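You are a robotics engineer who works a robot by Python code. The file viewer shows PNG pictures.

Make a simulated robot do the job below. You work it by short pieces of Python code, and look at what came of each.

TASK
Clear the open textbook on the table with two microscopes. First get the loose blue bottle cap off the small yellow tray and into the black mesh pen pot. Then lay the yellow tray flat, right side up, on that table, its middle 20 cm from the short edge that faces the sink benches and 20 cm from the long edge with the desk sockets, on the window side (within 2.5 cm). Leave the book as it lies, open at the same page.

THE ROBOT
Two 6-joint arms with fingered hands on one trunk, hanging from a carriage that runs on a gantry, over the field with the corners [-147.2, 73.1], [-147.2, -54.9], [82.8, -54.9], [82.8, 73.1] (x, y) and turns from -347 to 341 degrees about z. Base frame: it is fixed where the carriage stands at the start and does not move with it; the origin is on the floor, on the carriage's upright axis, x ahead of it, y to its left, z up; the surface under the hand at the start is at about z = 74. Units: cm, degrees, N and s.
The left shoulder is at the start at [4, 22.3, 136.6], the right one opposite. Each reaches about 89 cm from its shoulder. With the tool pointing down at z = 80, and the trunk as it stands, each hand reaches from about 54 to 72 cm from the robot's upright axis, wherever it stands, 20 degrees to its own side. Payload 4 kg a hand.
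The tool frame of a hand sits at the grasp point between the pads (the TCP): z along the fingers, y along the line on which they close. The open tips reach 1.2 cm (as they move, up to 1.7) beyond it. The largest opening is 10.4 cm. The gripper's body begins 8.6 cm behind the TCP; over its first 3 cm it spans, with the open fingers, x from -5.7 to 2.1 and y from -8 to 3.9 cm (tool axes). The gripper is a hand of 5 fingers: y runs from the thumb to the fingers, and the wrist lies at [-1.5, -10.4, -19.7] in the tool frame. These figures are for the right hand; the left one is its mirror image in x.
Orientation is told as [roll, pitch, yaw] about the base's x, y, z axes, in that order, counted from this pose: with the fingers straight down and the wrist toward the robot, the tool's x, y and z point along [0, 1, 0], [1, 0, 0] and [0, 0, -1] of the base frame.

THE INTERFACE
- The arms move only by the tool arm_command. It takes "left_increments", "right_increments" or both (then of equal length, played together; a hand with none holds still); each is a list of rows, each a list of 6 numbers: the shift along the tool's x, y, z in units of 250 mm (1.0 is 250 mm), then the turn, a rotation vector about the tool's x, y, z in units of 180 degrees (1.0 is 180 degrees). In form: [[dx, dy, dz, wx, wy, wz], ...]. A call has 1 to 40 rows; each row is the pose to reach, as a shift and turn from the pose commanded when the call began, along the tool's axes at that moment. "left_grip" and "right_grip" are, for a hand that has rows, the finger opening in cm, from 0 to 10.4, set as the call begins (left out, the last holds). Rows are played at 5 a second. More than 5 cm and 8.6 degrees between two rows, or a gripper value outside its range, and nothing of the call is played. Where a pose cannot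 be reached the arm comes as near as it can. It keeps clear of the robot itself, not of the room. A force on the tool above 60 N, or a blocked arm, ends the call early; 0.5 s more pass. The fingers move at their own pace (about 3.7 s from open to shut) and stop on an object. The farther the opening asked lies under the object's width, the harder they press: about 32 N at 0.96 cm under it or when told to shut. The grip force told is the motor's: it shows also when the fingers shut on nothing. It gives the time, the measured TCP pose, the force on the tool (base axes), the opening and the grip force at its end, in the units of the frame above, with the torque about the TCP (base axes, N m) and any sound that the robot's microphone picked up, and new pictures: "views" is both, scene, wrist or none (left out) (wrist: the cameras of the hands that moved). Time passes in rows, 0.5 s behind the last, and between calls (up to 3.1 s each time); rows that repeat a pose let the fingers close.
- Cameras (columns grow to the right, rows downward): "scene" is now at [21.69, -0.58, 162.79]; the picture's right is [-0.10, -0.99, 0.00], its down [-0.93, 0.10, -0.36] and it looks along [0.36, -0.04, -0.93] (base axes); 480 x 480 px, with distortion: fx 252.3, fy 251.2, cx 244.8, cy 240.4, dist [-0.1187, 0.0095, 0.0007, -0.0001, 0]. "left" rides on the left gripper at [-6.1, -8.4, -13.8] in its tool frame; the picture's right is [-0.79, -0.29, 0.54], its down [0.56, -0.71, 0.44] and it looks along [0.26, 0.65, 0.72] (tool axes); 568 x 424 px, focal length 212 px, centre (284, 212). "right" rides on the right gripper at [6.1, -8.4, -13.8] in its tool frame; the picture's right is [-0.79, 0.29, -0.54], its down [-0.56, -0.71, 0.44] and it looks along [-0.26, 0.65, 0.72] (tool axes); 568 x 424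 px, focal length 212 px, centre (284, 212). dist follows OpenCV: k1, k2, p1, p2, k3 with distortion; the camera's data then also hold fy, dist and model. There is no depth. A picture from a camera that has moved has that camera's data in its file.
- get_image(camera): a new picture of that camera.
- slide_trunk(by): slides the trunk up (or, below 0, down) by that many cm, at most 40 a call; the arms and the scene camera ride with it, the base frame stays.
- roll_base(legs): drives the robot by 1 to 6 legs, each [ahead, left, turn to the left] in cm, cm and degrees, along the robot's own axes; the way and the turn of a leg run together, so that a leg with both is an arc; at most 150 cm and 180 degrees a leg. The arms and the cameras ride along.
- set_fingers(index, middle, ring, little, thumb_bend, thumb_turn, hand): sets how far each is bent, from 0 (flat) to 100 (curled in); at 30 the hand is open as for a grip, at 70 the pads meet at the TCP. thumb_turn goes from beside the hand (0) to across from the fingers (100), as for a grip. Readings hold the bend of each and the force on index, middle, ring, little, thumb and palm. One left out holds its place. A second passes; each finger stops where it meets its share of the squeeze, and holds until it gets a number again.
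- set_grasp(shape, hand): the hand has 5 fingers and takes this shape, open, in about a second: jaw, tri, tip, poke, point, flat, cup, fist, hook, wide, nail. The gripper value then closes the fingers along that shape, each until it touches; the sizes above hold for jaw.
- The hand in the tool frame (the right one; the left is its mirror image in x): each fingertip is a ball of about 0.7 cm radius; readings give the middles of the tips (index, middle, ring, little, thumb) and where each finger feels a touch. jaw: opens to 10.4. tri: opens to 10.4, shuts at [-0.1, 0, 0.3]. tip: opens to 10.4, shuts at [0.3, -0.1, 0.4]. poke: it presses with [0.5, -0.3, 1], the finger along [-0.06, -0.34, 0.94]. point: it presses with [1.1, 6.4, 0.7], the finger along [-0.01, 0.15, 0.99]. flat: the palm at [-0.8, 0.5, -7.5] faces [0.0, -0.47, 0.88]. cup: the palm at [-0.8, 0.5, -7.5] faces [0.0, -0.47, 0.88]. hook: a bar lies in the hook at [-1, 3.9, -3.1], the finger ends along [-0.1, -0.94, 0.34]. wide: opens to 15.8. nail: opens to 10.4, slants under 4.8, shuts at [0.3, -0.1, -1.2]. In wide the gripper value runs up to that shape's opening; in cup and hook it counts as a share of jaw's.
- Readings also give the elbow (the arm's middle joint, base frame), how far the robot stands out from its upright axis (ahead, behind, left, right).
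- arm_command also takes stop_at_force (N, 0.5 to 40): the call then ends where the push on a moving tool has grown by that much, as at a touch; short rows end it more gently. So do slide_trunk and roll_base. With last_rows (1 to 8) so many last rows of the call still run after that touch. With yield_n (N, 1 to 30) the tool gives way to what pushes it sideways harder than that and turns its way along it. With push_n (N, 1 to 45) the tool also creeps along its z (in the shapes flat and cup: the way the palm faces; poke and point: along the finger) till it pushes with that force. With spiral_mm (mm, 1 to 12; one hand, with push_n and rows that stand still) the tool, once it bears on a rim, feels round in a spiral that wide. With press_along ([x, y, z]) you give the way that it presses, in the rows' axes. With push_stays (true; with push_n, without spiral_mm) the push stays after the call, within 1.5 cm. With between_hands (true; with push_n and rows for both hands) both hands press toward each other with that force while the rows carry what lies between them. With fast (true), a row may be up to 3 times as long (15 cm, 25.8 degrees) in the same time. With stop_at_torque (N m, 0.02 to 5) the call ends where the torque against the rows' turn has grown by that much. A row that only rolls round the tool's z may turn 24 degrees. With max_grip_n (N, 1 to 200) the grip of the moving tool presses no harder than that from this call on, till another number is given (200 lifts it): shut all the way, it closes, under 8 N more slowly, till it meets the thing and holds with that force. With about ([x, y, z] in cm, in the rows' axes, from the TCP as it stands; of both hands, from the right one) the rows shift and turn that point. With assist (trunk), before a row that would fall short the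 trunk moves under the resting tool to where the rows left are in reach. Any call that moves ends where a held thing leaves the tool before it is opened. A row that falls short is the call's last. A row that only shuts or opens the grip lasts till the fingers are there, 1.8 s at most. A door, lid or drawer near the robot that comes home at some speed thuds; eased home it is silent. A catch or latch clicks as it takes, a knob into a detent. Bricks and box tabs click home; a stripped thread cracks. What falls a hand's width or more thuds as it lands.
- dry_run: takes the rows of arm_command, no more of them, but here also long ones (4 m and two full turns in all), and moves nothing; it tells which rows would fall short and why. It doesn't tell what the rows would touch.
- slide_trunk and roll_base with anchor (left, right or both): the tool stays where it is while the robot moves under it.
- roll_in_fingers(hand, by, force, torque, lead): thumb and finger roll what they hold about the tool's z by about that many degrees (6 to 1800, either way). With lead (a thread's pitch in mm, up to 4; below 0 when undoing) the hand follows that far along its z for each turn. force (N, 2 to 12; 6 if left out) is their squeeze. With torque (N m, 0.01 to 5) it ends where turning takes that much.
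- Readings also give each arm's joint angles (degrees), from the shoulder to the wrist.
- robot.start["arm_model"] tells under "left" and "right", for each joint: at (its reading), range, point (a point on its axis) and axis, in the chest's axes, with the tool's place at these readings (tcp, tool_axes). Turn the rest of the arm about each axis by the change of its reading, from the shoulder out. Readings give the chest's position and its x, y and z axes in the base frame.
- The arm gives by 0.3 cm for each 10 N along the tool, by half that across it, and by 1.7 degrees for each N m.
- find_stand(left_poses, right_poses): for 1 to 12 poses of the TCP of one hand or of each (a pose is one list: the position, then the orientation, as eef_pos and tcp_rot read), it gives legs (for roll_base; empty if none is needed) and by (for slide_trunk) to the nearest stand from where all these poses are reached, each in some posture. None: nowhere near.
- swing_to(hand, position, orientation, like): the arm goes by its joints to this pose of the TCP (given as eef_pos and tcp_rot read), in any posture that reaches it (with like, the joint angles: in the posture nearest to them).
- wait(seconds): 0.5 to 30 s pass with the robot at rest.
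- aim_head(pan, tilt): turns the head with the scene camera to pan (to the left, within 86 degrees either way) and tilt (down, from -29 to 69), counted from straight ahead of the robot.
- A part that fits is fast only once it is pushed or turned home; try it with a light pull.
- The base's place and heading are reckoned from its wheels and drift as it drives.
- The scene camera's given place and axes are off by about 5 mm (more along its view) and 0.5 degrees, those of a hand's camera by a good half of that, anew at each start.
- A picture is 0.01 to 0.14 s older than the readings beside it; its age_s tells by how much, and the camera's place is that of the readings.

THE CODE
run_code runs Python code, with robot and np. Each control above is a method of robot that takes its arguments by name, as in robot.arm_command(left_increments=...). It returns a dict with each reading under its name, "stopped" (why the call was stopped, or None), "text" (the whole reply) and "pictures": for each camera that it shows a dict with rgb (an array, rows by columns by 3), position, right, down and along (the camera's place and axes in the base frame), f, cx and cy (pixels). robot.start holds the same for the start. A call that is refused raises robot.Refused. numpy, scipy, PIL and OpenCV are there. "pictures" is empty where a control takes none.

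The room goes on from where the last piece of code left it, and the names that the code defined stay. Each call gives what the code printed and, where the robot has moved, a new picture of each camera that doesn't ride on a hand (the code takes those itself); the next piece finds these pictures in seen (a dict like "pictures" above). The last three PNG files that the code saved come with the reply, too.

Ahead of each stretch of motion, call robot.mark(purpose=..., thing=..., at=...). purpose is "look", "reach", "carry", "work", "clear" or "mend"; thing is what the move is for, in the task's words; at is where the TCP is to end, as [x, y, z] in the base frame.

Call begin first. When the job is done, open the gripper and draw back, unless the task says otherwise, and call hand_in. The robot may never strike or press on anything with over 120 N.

Request:
begin()

```text
The code runs in /workdir/runs/start0.
time: 0.0
left_eef_pos: [49.68, 32.05, 108.7]
left_tcp_rot: [0.0, 0.0, 0.0]
left_force: [0.7, -0.7, -0.5]
left_wrist_torque: [-0.01, 0.01, -0.03]
left_width: 10.36
left_finger_force: 0.0
left_shape: jaw
left_bend: [30.0, 30.0, 30.0, 30.0, 30.0, 98.0]
left_finger forces: [0.1, 0.1, 0.1, 0.0, 0.1, 0.0]
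left_fingertips: [[-1.1, 5.84, 0.29], [1.02, 5.92, 0.36], [3.06, 5.84, 0.0], [5.47, 5.55, -1.79], [0.06, -5.87, 0.23]]
left_joint angles: [17.7, 15.0, 0.0, 124.4, 14.6, -103.9, 8.7]
left_elbow: [17.14, 31.19, 105.81]
right_eef_pos: [59.75, -19.43, 110.93]
right_tcp_rot: [0.1, 0.0, 0.1]
right_force: [0.5, 0.1, -0.1]
right_wrist_torque: [0.0, 0.03, 0.03]
right_width: 10.36
right_finger_force: 0.0
right_shape: jaw
right_bend: [30.0, 30.0, 30.0, 30.0, 30.0, 98.0]
right_finger forces: [0.0, 0.0, 0.0, 0.0, 0.1, 0.0]
right_fingertips: [[1.08, 5.76, 0.35], [-0.96, 5.85, 0.38], [-3.11, 5.89, -0.05], [-5.52, 5.48, -1.71], [-0.01, -5.93, 0.24]]
right_joint angles: [35.0, -13.9, 0.0, 100.5, -14.0, -98.2, -2.5]
right_elbow: [25.64, -13.88, 110.75]
trunk travel left (down, up): [-53.9, 26.1]
robot x, y, heading: [-0.02, 0.5, 0.1]
stands out: [67.3, 9.4, 38.3, 29.0]
chest position: [-0.08, 0.02, 136.71]
chest axes: [[1.0, 0.0, 0.0], [0.0, 1.0, 0.0], [0.0, 0.0, 1.0]]
head pan, tilt: [-5.9, 68.8]
at 0 s; pictures: scene
```

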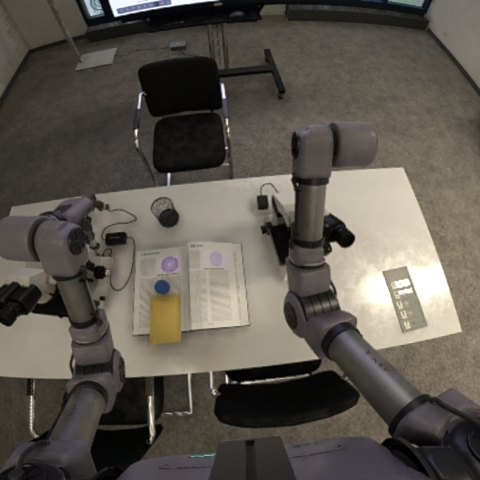

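```python
from PIL import Image
import cv2
print(robot.start.keys())
for k,v in robot.start.items():
    if k not in('pictures','text'): print(k,v)
p=robot.start['pictures']['scene']
print({k:v for k,v in p.items() if k!='rgb'})
def save(p,name,s=2,crop=None):
    a=p['rgb'] if isinstance(p,dict) else p
    a=np.asarray(a).astype(np.uint8)
    if crop: a=a[crop[1]:crop[3],crop[0]:crop[2]]
    Image.fromarray(a).resize((int(a.shape[1]*s),int(a.shape[0]*s)),Image.BICUBIC).save(name)
save(p,'s0.png',2.5)
l=robot.get_image(camera='left'); r=robot.get_image(camera='right')
print(l.keys())
save(l['pictures']['left'],'l0.png');save(r['pictures']['right'],'r0.png')
```

```text
dict_keys(['stopped', 'text', 'time', 'left_eef_pos', 'left_tcp_rot', 'left_force', 'left_wrist_torque', 'left_width', 'left_finger_force', 'left_shape', 'left_bend', 'left_finger forces', 'left_fingertips', 'left_joint angles', 'left_elbow', 'right_eef_pos', 'right_tcp_rot', 'right_force', 'right_wrist_torque', 'right_width', 'right_finger_force', 'right_shape', 'right_bend', 'right_finger forces', 'right_fingertips', 'right_joint angles', 'right_elbow', 'trunk travel left (down, up)', 'robot x, y, heading', 'stands out', 'chest position', 'chest axes', 'head pan, tilt', 'pictures', 'arm_model'])
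stopped None
time 0.0
left_eef_pos [49.68, 32.05, 108.7]
left_tcp_rot [0.0, 0.0, 0.0]
left_force [0.7, -0.7, -0.5]
left_wrist_torque [-0.01, 0.01, -0.03]
left_width 10.36
left_finger_force 0.0
left_shape jaw
left_bend [30.0, 30.0, 30.0, 30.0, 30.0, 98.0]
left_finger forces [0.1, 0.1, 0.1, 0.0, 0.1, 0.0]
left_fingertips [[-1.1, 5.84, 0.29], [1.02, 5.92, 0.36], [3.06, 5.84, 0.0], [5.47, 5.55, -1.79], [0.06, -5.87, 0.23]]
left_joint angles [17.7, 15.0, 0.0, 124.4, 14.6, -103.9, 8.7]
left_elbow [17.14, 31.19, 105.81]
right_eef_pos [59.75, -19.43, 110.93]
right_tcp_rot [0.1, 0.0, 0.1]
right_force [0.5, 0.1, -0.1]
right_wrist_torque [0.0, 0.03, 0.03]
right_width 10.36
right_finger_force 0.0
right_shape jaw
right_bend [30.0, 30.0, 30.0, 30.0, 30.0, 98.0]
right_finger forces [0.0, 0.0, 0.0, 0.0, 0.1, 0.0]
right_fingertips [[1.08, 5.76, 0.35], [-0.96, 5.85, 0.38], [-3.11, 5.89, -0.05], [-5.52, 5.48, -1.71], [-0.01, -5.93, 0.24]]
right_joint angles [35.0, -13.9, 0.0, 100.5, -14.0, -98.2, -2.5]
right_elbow [25.64, -13.88, 110.75]
trunk travel left (down, up) [-53.9, 26.1]
robot x, y, heading [-0.02, 0.5, 0.1]
stands out [67.3, 9.4, 38.3, 29.0]
chest position [-0.08, 0.02, 136.71]
chest axes [[1.0, 0.0, 0.0], [0.0, 1.0, 0.0], [0.0, 0.0, 1.0]]
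head pan, tilt [-5.9, 68.8]
arm_model {'left': {'at': [17.65, 15.02, 0.0, 124.4, 14.61, -103.95, 8.67], 'range': [[-66.0, 170.0], [-23.0, 147.0], [0.0, 0.0], [2.0, 144.0], [-164.0, 164.0], [-115.0, 115.0], [-172.0, 172.0]], 'point': [[4.0, 15.24, 0.0], [4.0, 22.3, 0.0], [7.02, 24.97, -9.5], [16.96, 31.21, -30.75], [25.46, 30.42, -24.92], [39.25, 33.53, -8.18], [42.56, 33.52, -12.57]], 'axis': [[0.0, -1.0, 0.0], [0.9529, 0.0, 0.3032], [0.0, 0.0, 0.0], [0.0786, -0.9659, -0.2469], [-0.6208, 0.1464, -0.7702], [-0.1208, -0.9885, -0.0905], [-0.6021, 0.0005, 0.7984]], 'slides': [False, False, False, False, False, False, False], 'tcp': [49.7, 32.02, -27.9], 'tool_axes': [[0.0004, 1.0, -0.0003], [1.0, -0.0004, 0.0003], [0.0003, -0.0003, -1.0]]}, 'right': {'at': [35.04, -13.88, 0.0, 100.46, -14.02, -98.19, -2.52], 'range': [[-66.0, 170.0], [-23.0, 147.0], [0.0, 0.0], [2.0, 144.0], [-164.0, 164.0], [-115.0, 115.0], [-172.0, 172.0]], 'point': [[4.0, -15.23, 0.0], [4.0, -22.3, 0.0], [9.75, -19.82, -8.2], [25.66, -14.04, -25.61], [34.73, -13.76, -20.66], [49.29, -20.93, -5.93], [52.6, -20.93, -10.33]], 'axis': [[0.0, -1.0, 0.0], [-0.8188, 0.0, -0.5741], [0.0, 0.0, 0.0], [0.1377, -0.9708, -0.1964], [0.704, -0.0435, 0.7089], [-0.0352, -0.999, -0.0264], [0.6019, -0.0001, -0.7986]], 'slides': [False, False, False, False, False, False, False], 'tcp': [59.74, -19.43, -25.66], 'tool_axes': [[0.0001, 1.0, 0.0], [1.0, -0.0001, 0.0001], [0.0001, 0.0, -1.0]]}}
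{'position': array([ 21.69,  -0.58, 162.79]), 'right': array([-0.1022, -0.9948,  0.    ]), 'down': array([-0.9272,  0.0952, -0.3624]), 'along': array([ 0.3605, -0.037 , -0.932 ]), 'f': 252.3, 'cx': 244.8, 'cy': 240.4, 'fy': 251.2, 'dist': array([-1.187e-01,  9.500e-03,  7.000e-04, -1.000e-04,  0.000e+00]), 'model': 'radial', 'age_s': 0.014}
dict_keys(['stopped', 'text', 'taken', 'pictures'])
at 0 s; pictures: s0.png, l0.png, r0.png
```

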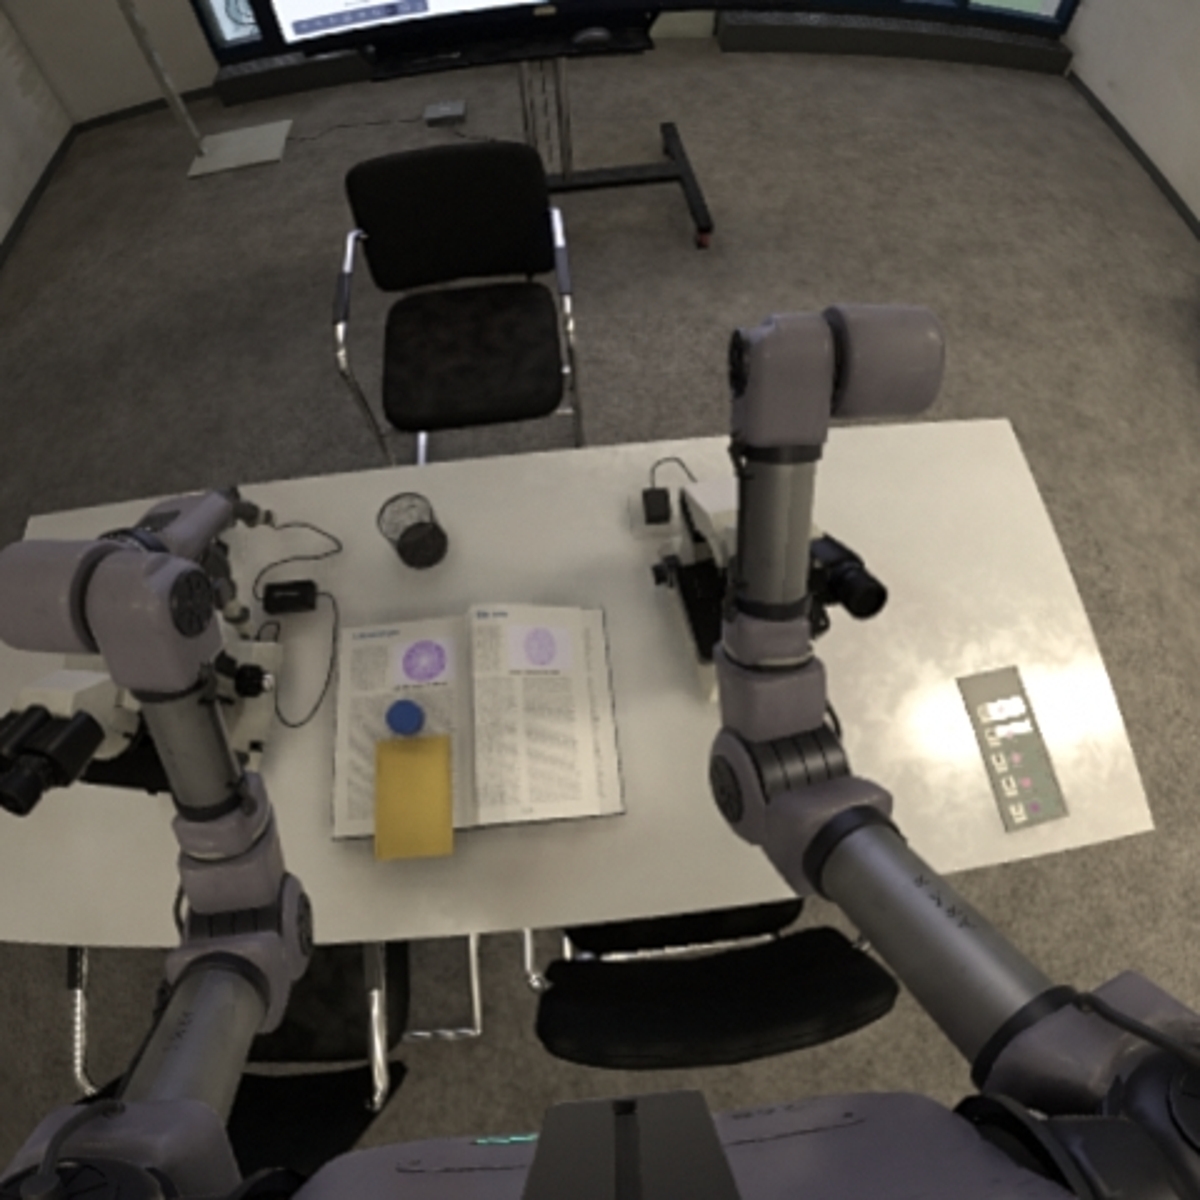

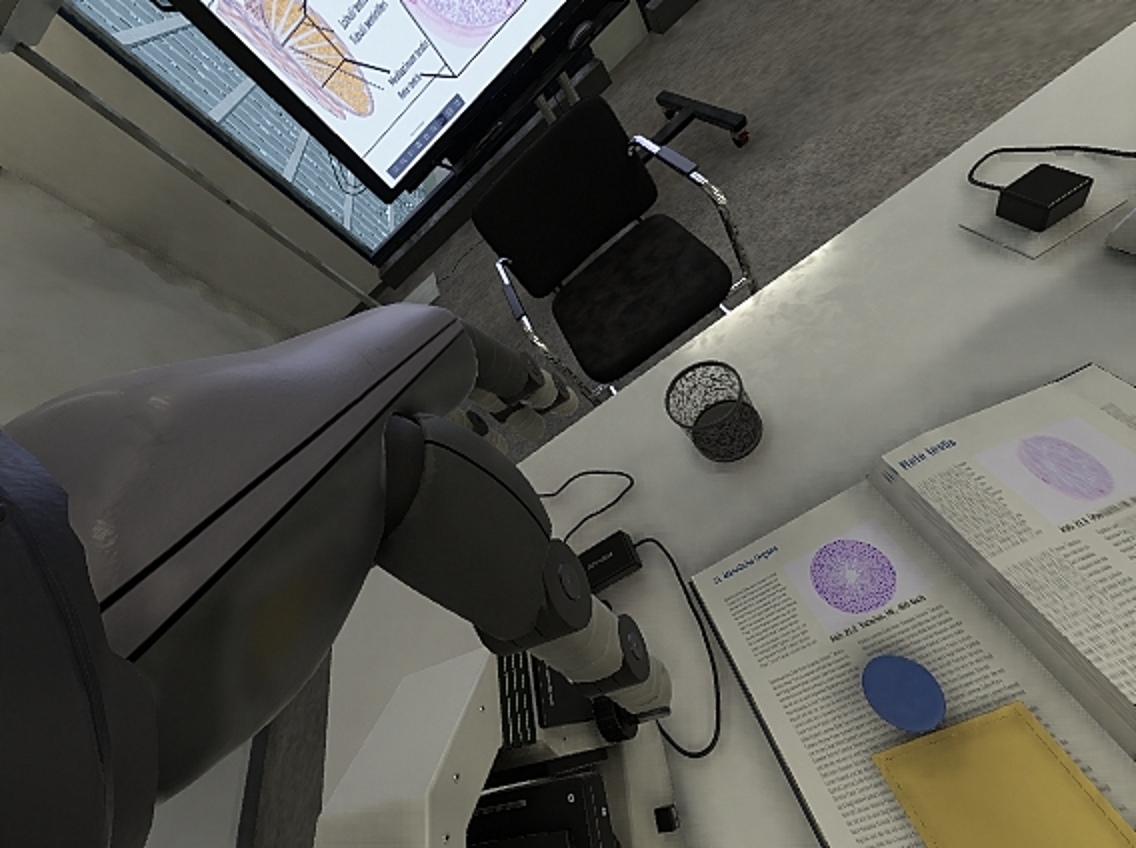

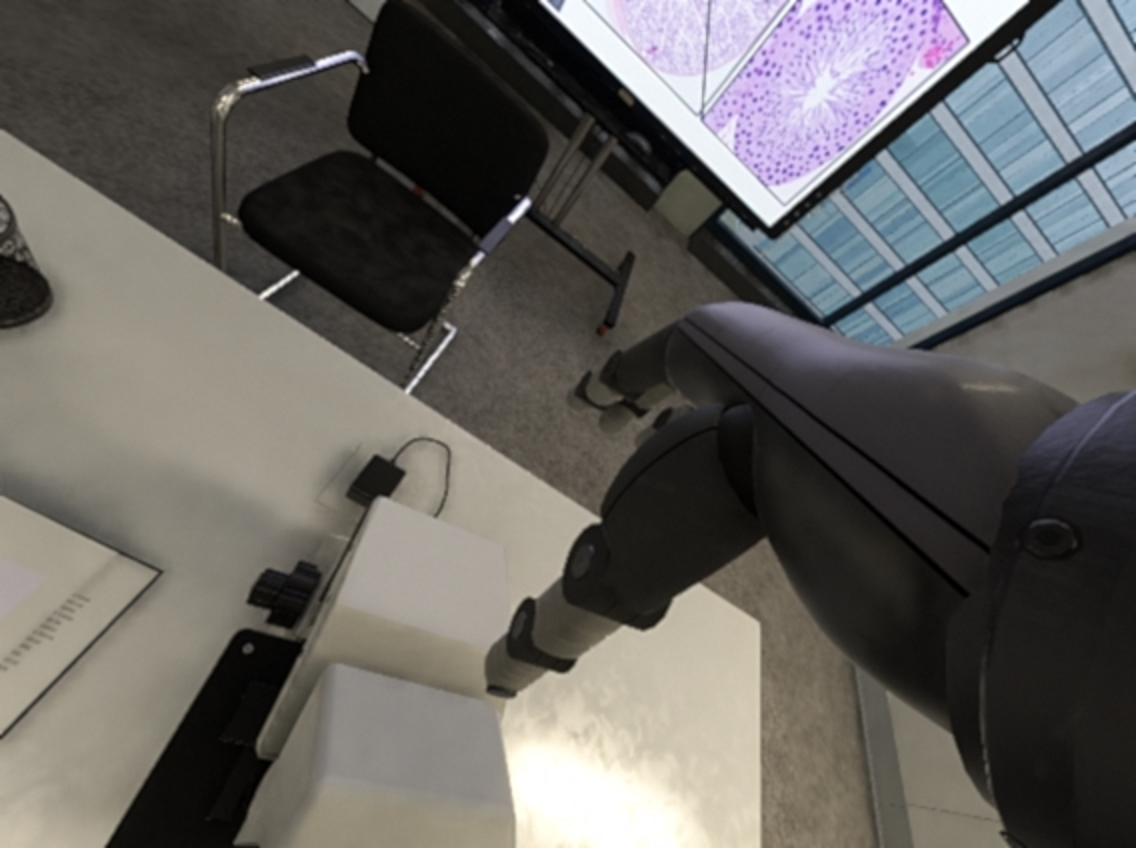

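```python
S0=p; L0=l['pictures']['left']; R0=r['pictures']['right']
print({k:v for k,v in L0.items() if k!='rgb'})
print({k:v for k,v in R0.items() if k!='rgb'})
def ray(p,u,v):
    K=np.array([[p['f'],0,p['cx']],[0,p.get('fy',p['f']),p['cy']],[0,0,1.]])
    d=np.array(p.get('dist',np.zeros(5)),float)
    q=cv2.undistortPointsIter(np.array([[[u,v]]],float),K,d,None,None,(cv2.TERM_CRITERIA_COUNT|cv2.TERM_CRITERIA_EPS,100,1e-9))[0,0]
    w=q[0]*np.array(p['right'])+q[1]*np.array(p['down'])+np.array(p['along'])
    return np.array(p['position'],float),w/np.linalg.norm(w)
def onz(p,u,v,z):
    o,w=ray(p,u,v); return o+w*(z-o[2])/w[2]
def proj(p,X):
    X=np.atleast_2d(np.array(X,float))-np.array(p['position'])
    c=np.stack([X@np.array(p['right']),X@np.array(p['down']),X@np.array(p['along'])],1)
    K=np.array([[p['f'],0,p['cx']],[0,p.get('fy',p['f']),p['cy']],[0,0,1.]])
    d=np.array(p.get('dist',np.zeros(5)),float)
    return cv2.projectPoints(c,np.zeros(3),np.zeros(3),K,d)[0][:,0]
def tri(*obs):
    A=np.zeros((3,3));b=np.zeros(3);rs=[]
    for p,u,v in obs:
        o,w=ray(p,u,v);M=np.eye(3)-np.outer(w,w);A+=M;b+=M@o;rs.append((o,M))
    X=np.linalg.solve(A,b)
    return X,[float(np.linalg.norm(M@(X-o))) for o,M in rs]
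def avg(cam,n=8):
    ps=[robot.get_image(camera=cam)['pictures'][cam] for i in range(n)]
    q=dict(ps[0]); q['rgb']=np.mean([x['rgb'] for x in ps],0); return q
np.set_printoptions(precision=2,suppress=True)
S0=avg('scene');L0=avg('left')
save(S0,'a.png',10,(125,260,215,360))
save(L0,'b.png',7,(400,300,568,424))
```

```text
{'position': array([ 41.38,  25.87, 122.54]), 'right': array([-0.2892, -0.7896, -0.5412]), 'down': array([-0.7053,  0.558 , -0.4371]), 'along': array([ 0.6472,  0.2554, -0.7182]), 'f': 212.1, 'cx': 284.0, 'cy': 212.0, 'age_s': 0.028}
{'position': array([ 51.31, -13.24, 124.71]), 'right': array([ 0.2885, -0.7889,  0.5426]), 'down': array([-0.7062, -0.558 , -0.4357]), 'along': array([ 0.6465, -0.2575, -0.7182]), 'f': 212.1, 'cx': 284.0, 'cy': 212.0, 'age_s': 0.018}
at 0 s; pictures: a.png, b.png
```

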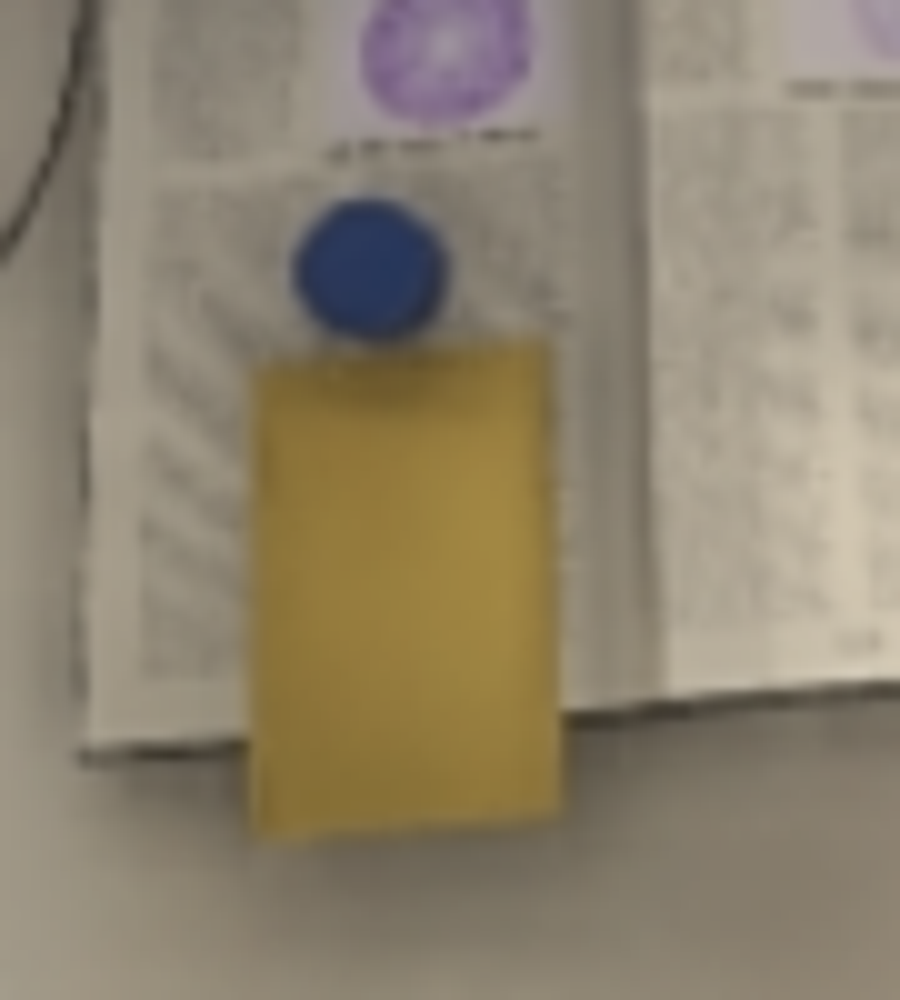

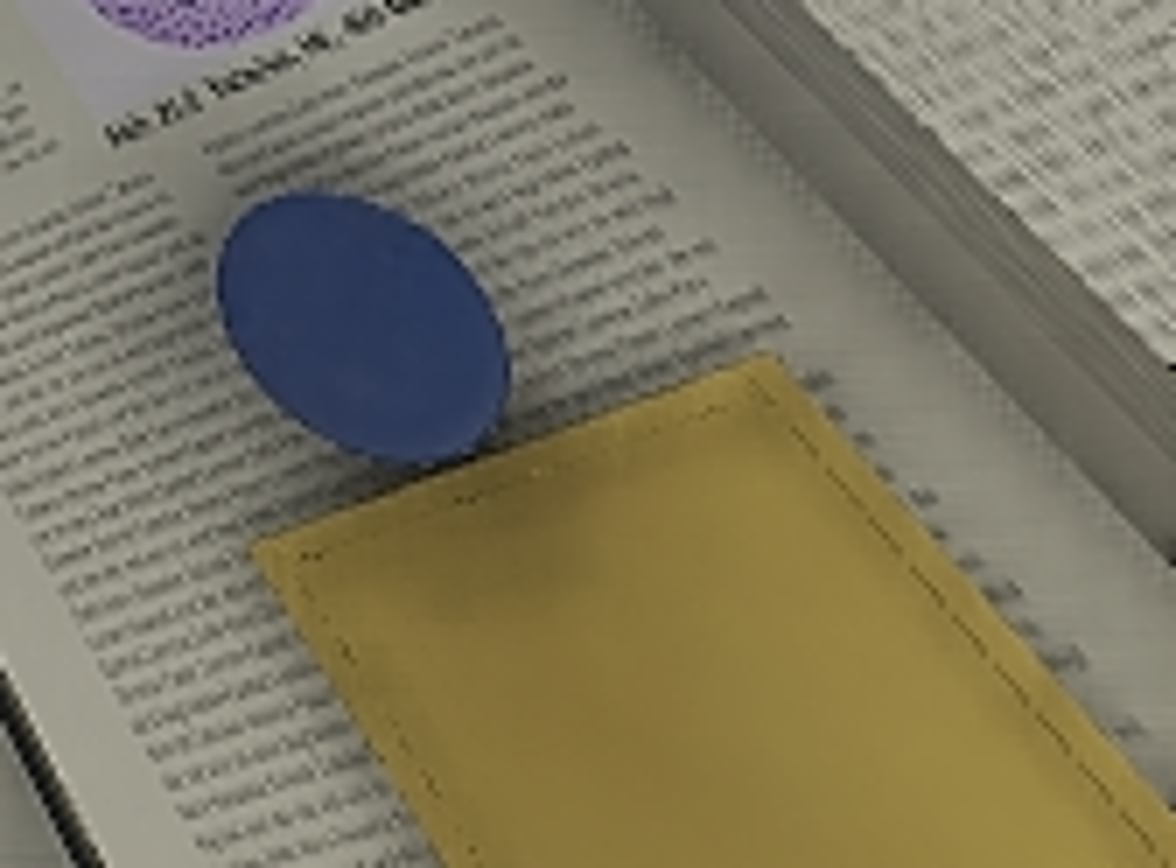

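```python
def A(x,y): return (S0,125+x/10-.5,260+y/10-.5)
def B(x,y): return (L0,400+x/7-.5,300+y/7-.5)
print('cap',tri(A(371,270),B(364,328)))
print('tray FL',tri(A(251,368),B(248,545)))
print('tray FR',tri(A(551,338),B(770,350)))
print('purple',tri((S0,424/2.5-.5,661/2.5-.5),(L0,853/2-.5,577/2-.5)))
print('book FL',tri((S0,341/2.5-.5,628/2.5-.5),(L0,692/2-.5,579/2-.5)))
print('book FR',tri((S0,603/2.5-.5,607/2.5-.5),(L0,1092/2-.5,363/2-.5),(R0,162/2-.5,572/2-.5)))
print('pot top',tri((S0,405/2.5-.5,517/2.5-.5),(L0,704/2-.5,395/2-.5)))
print('pot bot',tri((S0,422/2.5-.5,545/2.5-.5),(L0,727/2-.5,431/2-.5)))
for n,(u,v) in dict(FL=(29,517),FR=(1008,418),NR=(1153,829),N1=(0,942),N2=(500,931),F1=(500,456)).items():
    print(n,onz(S0,u/2.5-.5,v/2.5-.5,74))
print(tri((S0,1008/2.5-.5,418/2.5-.5),(R0,760/2-.5,622/2-.5)))
```

```text
cap (array([40.37, 25.55, 79.35]), [0.20449370010658022, 0.2044937001065865])
tray FL (array([37.77, 30.1 , 77.74]), [0.3427364511449043, 0.3427364511448927])
tray FR (array([37.84, 19.75, 78.  ]), [0.27391715821382734, 0.2739171582138409])
purple (array([48.41, 23.32, 78.31]), [0.16406177752847179, 0.16406177752847628])
book FL (array([54.53, 35.72, 78.14]), [0.05168347978628537, 0.05168347978631077])
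book FR (array([55.38, -2.49, 75.34]), [0.4319625318355834, 0.1739612819520686, 0.3877894166529481])
pot top (array([67.63, 24.34, 85.26]), [0.006823518812074043, 0.006823518812103829])
pot bot (array([67.57, 24.34, 76.6 ]), [0.06920048405099603, 0.06920048405098242])
FL [ 83.83 100.69  74.  ]
FR [ 84.91 -79.86  74.  ]
NR [ 11.95 -79.93  74.  ]
N1 [11.59 91.56 74.  ]
N2 [11.9  15.17 74.  ]
F1 [84.34 12.12 74.  ]
(array([ 86.95, -82.46,  71.05]), [0.048465439965035655, 0.04846543996500801])
at 0 s; pictures: none, as the robot has not moved
```

```python
robot.mark(purpose="look",thing="sink benches",at=robot.start['left_eef_pos'])
h1=robot.aim_head(pan=75,tilt=35)
H1=avg('scene',4);save(H1,'h1.png',2.5)
```

```text
at 2 s; pictures: scene, h1.png
```

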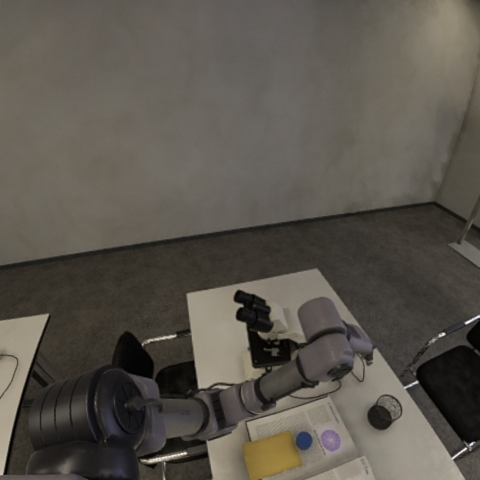

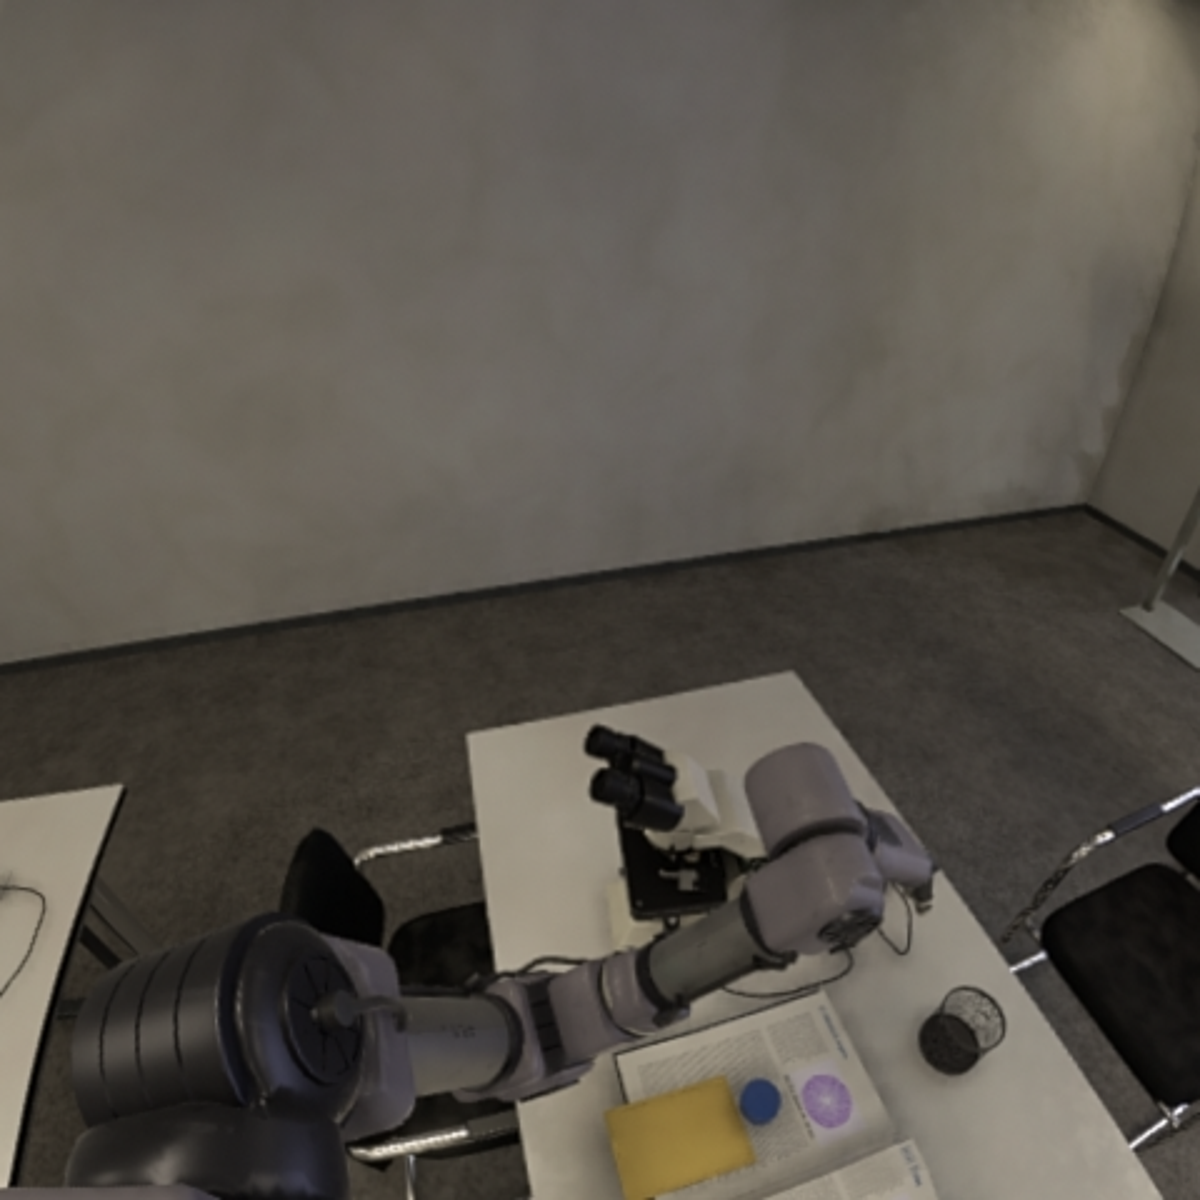

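```python
h2=robot.aim_head(pan=-70,tilt=35)
H2=avg('scene',4);save(H2,'h2.png',2.5)
print(H1['position'],H2['position'])
```

```text
[ 18.38   8.78 167.27] [ 19.11  -8.54 167.27]
at 5 s; pictures: scene, h2.png
```

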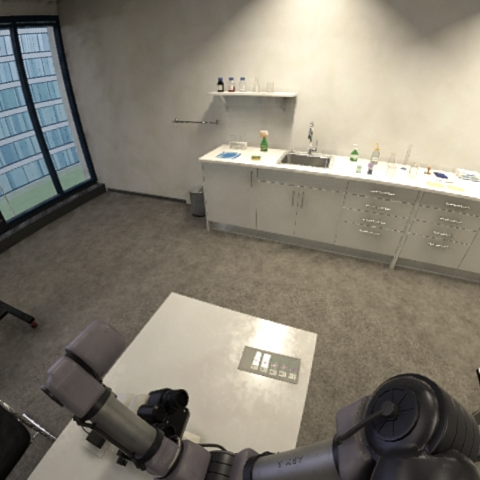

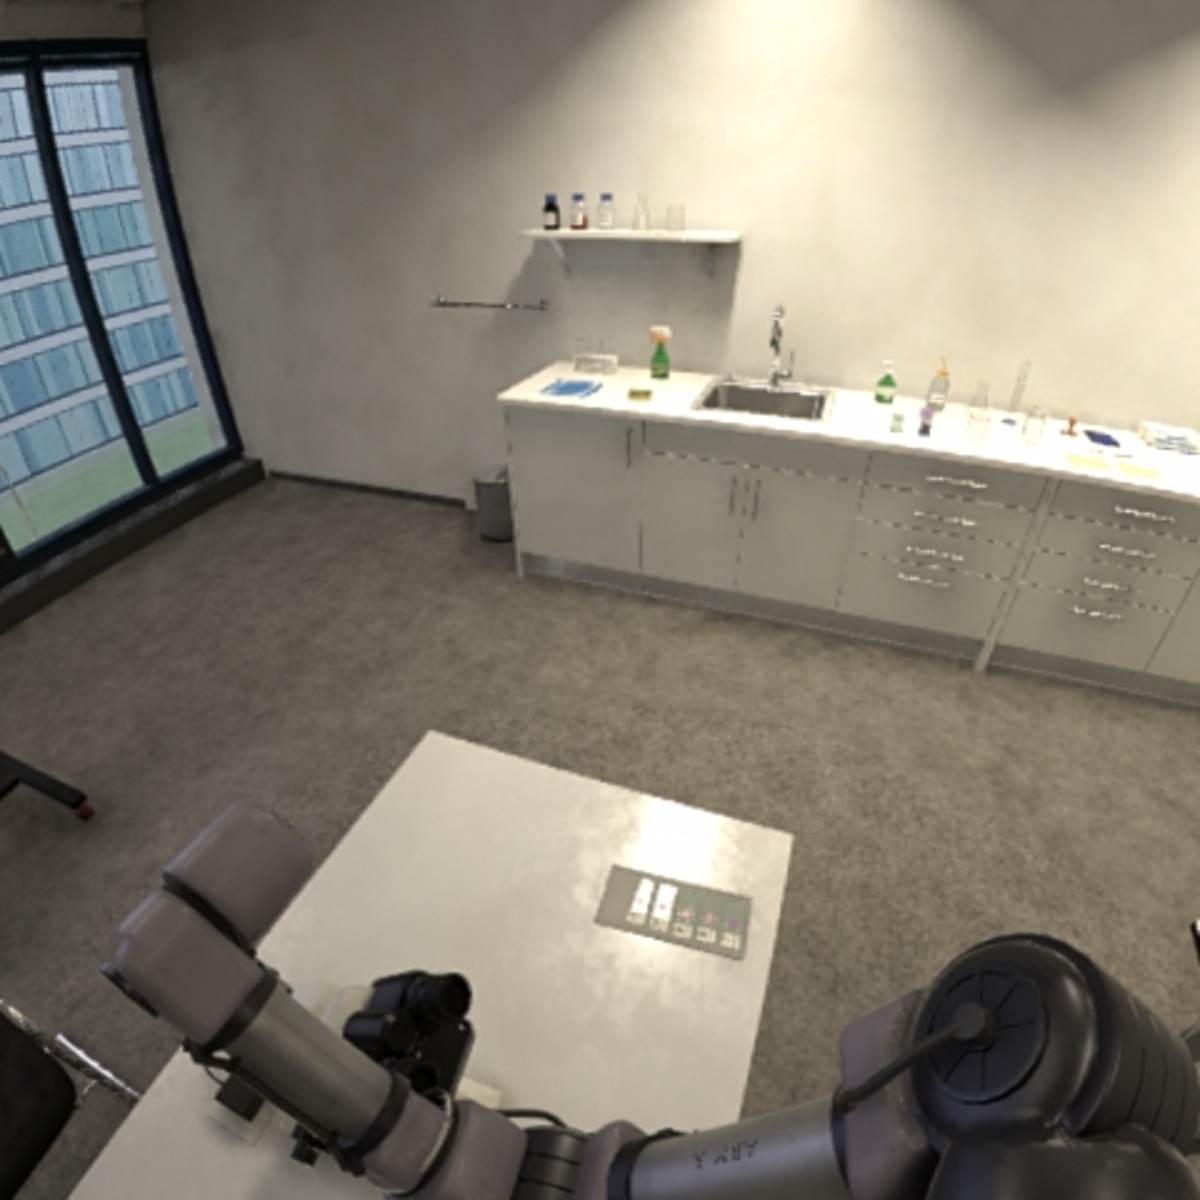

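```python
def P(p,x,y,s=2.5): return (p,x/s-.5,y/s-.5)
for z in (74,76):
    print(z)
    print(' H2 FR',onz(*P(H2,430,730),z),'NR',onz(*P(H2,794,835),z))
    print(' H1 FL',onz(*P(H1,794,671),z),'NL',onz(*P(H1,467,734),z))
    print(' S0 FR',onz(*P(S0,1008,418),z),'NR',onz(*P(S0,1153,829),z),'FL',onz(*P(S0,29,517),z))
    print(' R0 FR',onz(*P(R0,760,622,2),z))
print('cap',tri(A(371,270),B(364,328),P(H1,760,1101)))
print('tray FL',tri(A(251,368),B(248,545),P(H1,724,1075)))
print('tray FR',tri(A(551,338),B(770,350),P(H1,755,1161)))
print('tray NL',onz(*A(252,840),78.5),'NR',onz(*A(565,818),78.5),onz(*A(251,368),78.5),onz(*A(551,338),78.5))
print('eyepiece L',tri(P(H1,605,787),P(S0,15,793)))
print('eyepiece R',tri(P(H2,452,995),P(S0,868,598)))
save(H1,'a.png',10,(230,400,350,480))
```

```text
74
 H2 FR [ 83.88 -78.33  74.  ] NR [ 11.59 -78.44  74.  ]
 H1 FL [ 85.22 100.28  74.  ] NL [ 12.83 100.17  74.  ]
 S0 FR [ 84.91 -79.86  74.  ] NR [ 11.95 -79.93  74.  ] FL [ 83.83 100.69  74.  ]
 R0 FR [ 84.94 -78.62  74.  ]
76
 H2 FR [ 82.5  -76.84  76.  ] NR [ 11.75 -76.94  76.  ]
 H1 FL [83.78 98.32 76.  ] NL [12.95 98.21 76.  ]
 S0 FR [ 83.49 -78.08  76.  ] NR [ 12.17 -78.14  76.  ] FL [82.43 98.41 76.  ]
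 R0 FR [ 83.61 -76.04  76.  ]
cap (array([40.47, 25.32, 79.78]), [0.4200972834134451, 0.12861374908606094, 0.436268552724136])
tray FL (array([37.86, 29.78, 78.26]), [0.5647157353870774, 0.1983116679420041, 0.4537188432764409])
tray FR (array([37.91, 19.62, 78.08]), [0.40536156798368284, 0.16264825062550078, 0.2821653700216629])
tray NL [22.09 29.94 78.5 ] NR [22.04 19.75 78.5 ] [37.38 30.07 78.5 ] [37.52 19.78 78.5 ]
eyepiece L (array([ 28.36,  49.09, 114.78]), [0.04928570900803312, 0.04928570900804963])
eyepiece R (array([ 38.  , -23.27, 115.59]), [0.17842107885317054, 0.1784210788531772])
at 5 s; pictures: a.png
```

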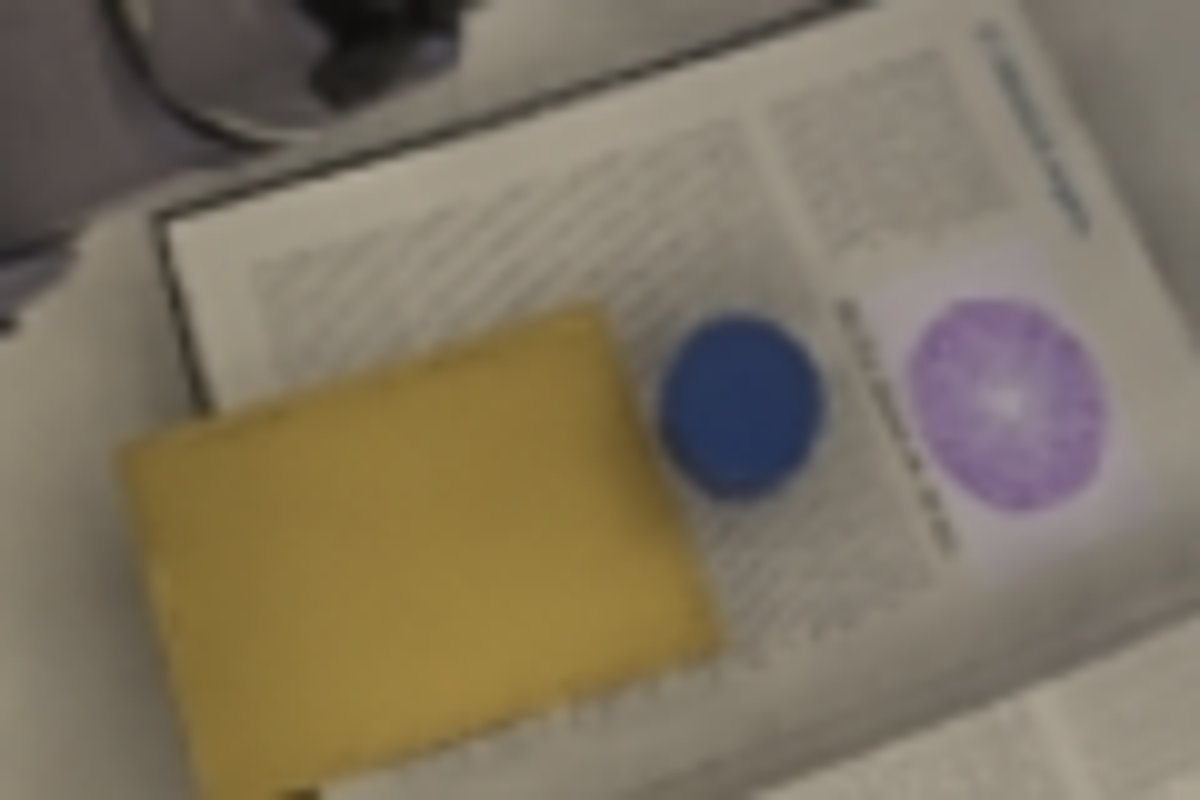

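```python
from scipy.spatial.transform import Rotation as Ro, Slerp
from scipy.optimize import least_squares
AM=robot.start['arm_model']
T0=np.array([[0,1,0],[1,0,0],[0,0,-1.]]).T
def Rtool(rpy): return Ro.from_euler('xyz',rpy,degrees=True).as_matrix()@T0
def rpy_of(R): return Ro.from_matrix(R@T0.T).as_euler('xyz',degrees=True)
def fk(h,q):
    m=AM[h];R=np.eye(3);t=np.zeros(3);pts=[];axs=[]
    for i in range(7):
        p=np.array(m['point'][i]);a=np.array(m['axis'][i])
        pts.append(R@p+t);axs.append(R@a)
        if np.linalg.norm(a)<.5: continue
        Ri=Ro.from_rotvec(a/np.linalg.norm(a)*np.radians(q[i]-m['at'][i])).as_matrix()
        t=t+R@(p-Ri@p);R=R@Ri
    return R@np.array(m['tcp'])+t,R@np.array(m['tool_axes']).T,np.array(pts),np.array(axs)
idx=[0,1,3,4,5,6]
def ik(h,pos,R,chest=(0,0,136.7),hd=0,q0=None):
    m=AM[h];C=Ro.from_euler('z',hd,degrees=True).as_matrix()
    pc=C.T@(np.array(pos)-np.array(chest));Rc=C.T@R
    q0=np.array(m['at'] if q0 is None else q0,float);rg=np.array(m['range'])[idx]
    def f(x):
        q=np.zeros(7);q[idx]=x;p,Rr,_,_=fk(h,q)
        return np.r_[p-pc,30*Ro.from_matrix(Rr@Rc.T).as_rotvec()]
    s=least_squares(f,np.clip(q0[idx],rg[:,0]+.01,rg[:,1]-.01),bounds=(rg[:,0],rg[:,1]))
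    q=np.zeros(7);q[idx]=s.x;p,Rr,pts,axs=fk(h,q)
    return q,float(np.linalg.norm(s.fun)),pts@C.T+np.array(chest),axs@C.T
for ch in [(0,0,136.7),(-15,0,136.7),(-15,0,146),(-10,0,146),(0,0,146),(0,0,156),(-25,0,140)]:
    print(ch)
    for n,pos,rpy in [('cap',(40.4,25.5,78.5),(0,0,0)),('cap-45',(40.4,25.5,78.5),(0,0,-45)),('cap-90',(40.4,25.5,78.5),(0,0,-90)),('cap+90',(40.4,25.5,78.5),(0,0,90)),('pot',(67.6,24.3,88),(0,0,0)),('pot-90',(67.6,24.3,88),(0,0,-90)),('pot90',(67.6,24.3,88),(0,0,90)),('tray-90',(30,25,78),(0,0,-90)),('tray+90',(30,25,78),(0,0,90))]:
        q,e,pts,ax=ik('left',pos,Rtool(rpy),ch)
        print('  ',n,q.round(0),round(e,2),'elb',pts[3].round(0),'wr',pts[5].round(0))
```

```text
(0, 0, 136.7)
   cap [-13.  -3.   0. 101.  -2. -51.  -1.] 0.0 elb [ -1.  21. 103.] wr [30. 27. 98.]
   cap-45 [ -7.  11.   0. 100.  38. -66. -48.] 0.0 elb [  3.  29. 103.] wr [34. 34. 98.]
   cap-90 [  7.  13.   0.  86.  50. -92. -89.] 0.0 elb [ 11.  30. 104.] wr [42. 36. 98.]
   cap+90 [  2. -16.   0.  75. -53. -83. 100.] 0.0 elb [  8.  13. 104.] wr [39. 15. 98.]
   pot [ 35.  -3.   0.  56.  -4. -54.   2.] 0.0 elb [ 26.  21. 110.] wr [ 57.  26. 108.]
   pot-90 [  61.    6.    0.   18.   39.  -79. -102.] 4.83 elb [ 35.  26. 122.] wr [ 64.  34. 110.]
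   pot90 [ 60. -11.   0.   3. -44. -72. 116.] 2.85 elb [ 35.  16. 122.] wr [ 63.  15. 109.]
   tray-90 [-12.  16.   0. 104.  52. -89. -86.] 0.0 elb [  0.  32. 104.] wr [31. 35. 98.]
   tray+90 [-15. -20.   0.  90. -58. -78.  99.] 0.0 elb [ -2.  11. 105.] wr [29. 15. 98.]
(-15, 0, 136.7)
   cap [ 12.  -2.   0.  73.  -2. -48.   1.] 0.0 elb [ -1.  21. 104.] wr [30. 27. 98.]
   cap-45 [ 21.   7.   0.  66.  37. -64. -56.] 0.0 elb [  4.  27. 106.] wr [34. 34. 98.]
   cap-90 [  49.    8.    0.   18.   43.  -77. -110.] 0.32 elb [ 17.  27. 117.] wr [42. 36. 98.]
   cap+90 [ 33. -11.   0.  32. -48. -77. 113.] 0.0 elb [ 10.  16. 110.] wr [39. 15. 98.]
   pot [ 61.  -3.   0.  10.  -6. -28.   7.] 7.64 elb [ 20.  21. 122.] wr [ 49.  25. 110.]
   pot-90 [  64.    4.    0.   17.   37.  -68. -101.] 16.15 elb [ 21.  24. 124.] wr [ 50.  31. 113.]
   pot90 [ 63.  -9.   0.   3. -44. -62. 115.] 14.34 elb [ 21.  17. 124.] wr [ 50.  17. 112.]
   tray-90 [ 16.  10.   0.  73.  47. -91. -93.] 0.0 elb [  1.  28. 105.] wr [31. 35. 98.]
   tray+90 [ 11. -14.   0.  64. -52. -82. 104.] 0.0 elb [ -2.  14. 105.] wr [29. 15. 98.]
(-15, 0, 146)
   cap [ 20.  -2.   0.  43.  -3. -26.   2.] 0.0 elb [  4.  21. 115.] wr [30. 27. 98.]
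   cap-45 [ 39.   7.   0.  18.  51. -42. -83.] 0.16 elb [ 13.  26. 121.] wr [34. 34. 98.]
   cap-90 [  42.    7.    0.   18.   44.  -66. -114.] 5.14 elb [ 14.  26. 123.] wr [ 37.  34. 102.]
   cap+90 [ 40.  -9.   0.   2. -53. -58. 131.] 3.36 elb [ 13.  17. 122.] wr [ 36.  16. 100.]
   pot [ 54.  -3.   0.   9.  -8. -20.   9.] 11.75 elb [ 19.  21. 128.] wr [ 45.  25. 112.]
   pot-90 [  58.    3.    0.   17.   38.  -61. -104.] 19.36 elb [ 20.  24. 130.] wr [ 47.  31. 116.]
   pot90 [ 57.  -8.   0.   2. -47. -55. 120.] 17.77 elb [ 19.  17. 130.] wr [ 47.  17. 115.]
   tray-90 [  27.    8.    0.   37.   46.  -74. -111.] 0.0 elb [  7.  27. 117.] wr [31. 35. 98.]
   tray+90 [ 18. -11.   0.  35. -53. -68. 121.] 0.0 elb [  3.  16. 115.] wr [29. 15. 98.]
(-10, 0, 146)
   cap [  9.  -2.   0.  59.  -3. -31.   2.] 0.0 elb [  2.  21. 112.] wr [30. 27. 98.]
   cap-45 [ 18.   7.   0.  53.  43. -51. -67.] 0.0 elb [  7.  26. 114.] wr [34. 34. 98.]
   cap-90 [  40.    7.    0.   18.   46.  -68. -116.] 2.14 elb [ 18.  27. 122.] wr [ 40.  35. 100.]
   cap+90 [ 38. -10.   0.   2. -54. -59. 133.] 0.33 elb [ 17.  17. 121.] wr [39. 15. 98.]
   pot [ 52.  -3.   0.   9.  -8. -21.   8.] 7.68 elb [ 23.  21. 127.] wr [ 50.  26. 111.]
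   pot-90 [  56.    3.    0.   17.   38.  -64. -105.] 15.61 elb [ 24.  24. 130.] wr [ 52.  31. 114.]
   pot90 [ 55.  -9.   0.   2. -47. -58. 120.] 13.97 elb [ 24.  17. 129.] wr [ 51.  17. 114.]
   tray-90 [  13.    9.    0.   59.   47.  -79. -105.] 0.0 elb [  5.  28. 114.] wr [31. 35. 98.]
   tray+90 [  8. -12.   0.  50. -54. -70. 117.] 0.0 elb [  1.  15. 113.] wr [29. 15. 98.]
(0, 0, 146)
   cap [ -9.  -2.   0.  79.  -3. -33.   1.] 0.0 elb [  2.  21. 112.] wr [30. 27. 98.]
   cap-45 [ -2.   8.   0.  78.  42. -54. -61.] 0.0 elb [  6.  27. 112.] wr [34. 34. 98.]
   cap-90 [  14.   10.    0.   59.   47.  -80. -104.] 0.0 elb [ 15.  28. 114.] wr [42. 36. 98.]
   cap+90 [  8. -12.   0.  51. -53. -71. 116.] 0.0 elb [ 11.  15. 113.] wr [39. 15. 98.]
   pot [ 45.  -2.   0.  19.  -5. -27.   5.] 0.0 elb [ 30.  21. 124.] wr [ 57.  26. 108.]
   pot-90 [  54.    5.    0.   18.   40.  -69. -106.] 8.37 elb [ 33.  25. 128.] wr [ 60.  33. 112.]
   pot90 [ 52. -10.   0.   2. -47. -63. 122.] 6.62 elb [ 33.  16. 128.] wr [ 59.  15. 111.]
   tray-90 [  -6.   11.    0.   81.   49.  -79. -100.] 0.0 elb [  4.  29. 112.] wr [31. 35. 98.]
   tray+90 [-10. -15.   0.  68. -57. -69. 114.] 0.0 elb [  1.  14. 113.] wr [29. 15. 98.]
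(0, 0, 156)
   cap [  5.  -1.   0.  39. -10.  -7.   9.] 0.0 elb [ 10.  21. 122.] wr [30. 27. 98.]
   cap-45 [ 16.   8.   0.  34.  61. -38. -92.] 0.0 elb [ 16.  27. 124.] wr [34. 34. 98.]
   cap-90 [  28.    7.    0.   19.   51.  -59. -125.] 3.37 elb [ 23.  27. 127.] wr [ 39.  35. 101.]
   cap+90 [ 25.  -8.   0.   2. -63. -50. 145.] 2.07 elb [ 21.  17. 126.] wr [ 38.  16. 100.]
   pot [ 42.  -2.   0.   9. -10. -12.  10.] 5.98 elb [ 29.  21. 132.] wr [ 52.  26. 111.]
   pot-90 [  47.    4.    0.   18.   41.  -60. -111.] 13.14 elb [ 31.  25. 135.] wr [ 56.  31. 115.]
   pot90 [ 45.  -8.   0.   2. -51. -53. 128.] 11.71 elb [ 30.  17. 134.] wr [ 55.  17. 115.]
   tray-90 [  11.    8.    0.   37.   53.  -63. -123.] 0.0 elb [ 14.  27. 123.] wr [31. 35. 98.]
   tray+90 [  5. -10.   0.  28. -63. -55. 139.] 0.0 elb [ 10.  16. 122.] wr [29. 15. 98.]
(-25, 0, 140)
   cap [ 45.  -1.   0.  10.  -4. -18.   4.] 0.23 elb [  6.  21. 118.] wr [30. 27. 98.]
   cap-45 [ 48.   5.   0.  18.  43. -44. -74.] 3.25 elb [  6.  25. 119.] wr [ 31.  33. 100.]
   cap-90 [  50.    6.    0.   18.   41.  -68. -109.] 8.56 elb [  7.  26. 121.] wr [ 33.  34. 103.]
   cap+90 [ 49.  -9.   0.   2. -48. -60. 124.] 6.65 elb [  7.  17. 120.] wr [ 32.  17. 102.]
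   pot [ 60.  -3.   0.   9.  -9. -22.   9.] 17.48 elb [ 10.  21. 125.] wr [ 39.  25. 113.]
   pot-90 [  63.    2.    0.   17.   36.  -59. -101.] 25.0 elb [ 11.  24. 127.] wr [ 40.  30. 115.]
   pot90 [ 62.  -8.   0.   2. -45. -54. 116.] 23.42 elb [ 11.  18. 127.] wr [ 39.  18. 115.]
   tray-90 [  46.    7.    0.   18.   44.  -72. -112.] 1.85 elb [  6.  26. 118.] wr [30. 35. 99.]
   tray+90 [ 43. -10.   0.   5. -50. -65. 126.] 0.0 elb [  4.  16. 117.] wr [29. 15. 98.]
at 5 s; pictures: none, as the robot has not moved
```

```python
save(S0,'a.png',7,(0,180,160,340))
save(H1,'b.png',7,(220,275,380,435))
save(L0,'c.png',5,(140,220,380,424))
for h,pp in (('left',S0),('right',S0),('left',H1)):
    _,_,pts,ax=fk(h,AM[h]['at']);w=pts[5]+[0,0,136.7]
    sg=-1 if h=='left' else 1
    print(h,[ (d,(proj(pp,w+sg*ax[5]*d)[0]*2.5).round(0)) for d in (-5,0,5,10,13)])
```

```text
left [(-5, array([133., 596.])), (0, array([ 65., 592.])), (5, array([  3., 589.])), (10, array([-52., 585.])), (13, array([-83., 584.]))]
right [(-5, array([801., 364.])), (0, array([872., 364.])), (5, array([940., 365.])), (10, array([1004.,  367.])), (13, array([1040.,  368.]))]
left [(-5, array([818., 859.])), (0, array([794., 798.])), (5, array([773., 745.])), (10, array([754., 699.])), (13, array([744., 673.]))]
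at 5 s; pictures: a.png, b.png, c.png
```

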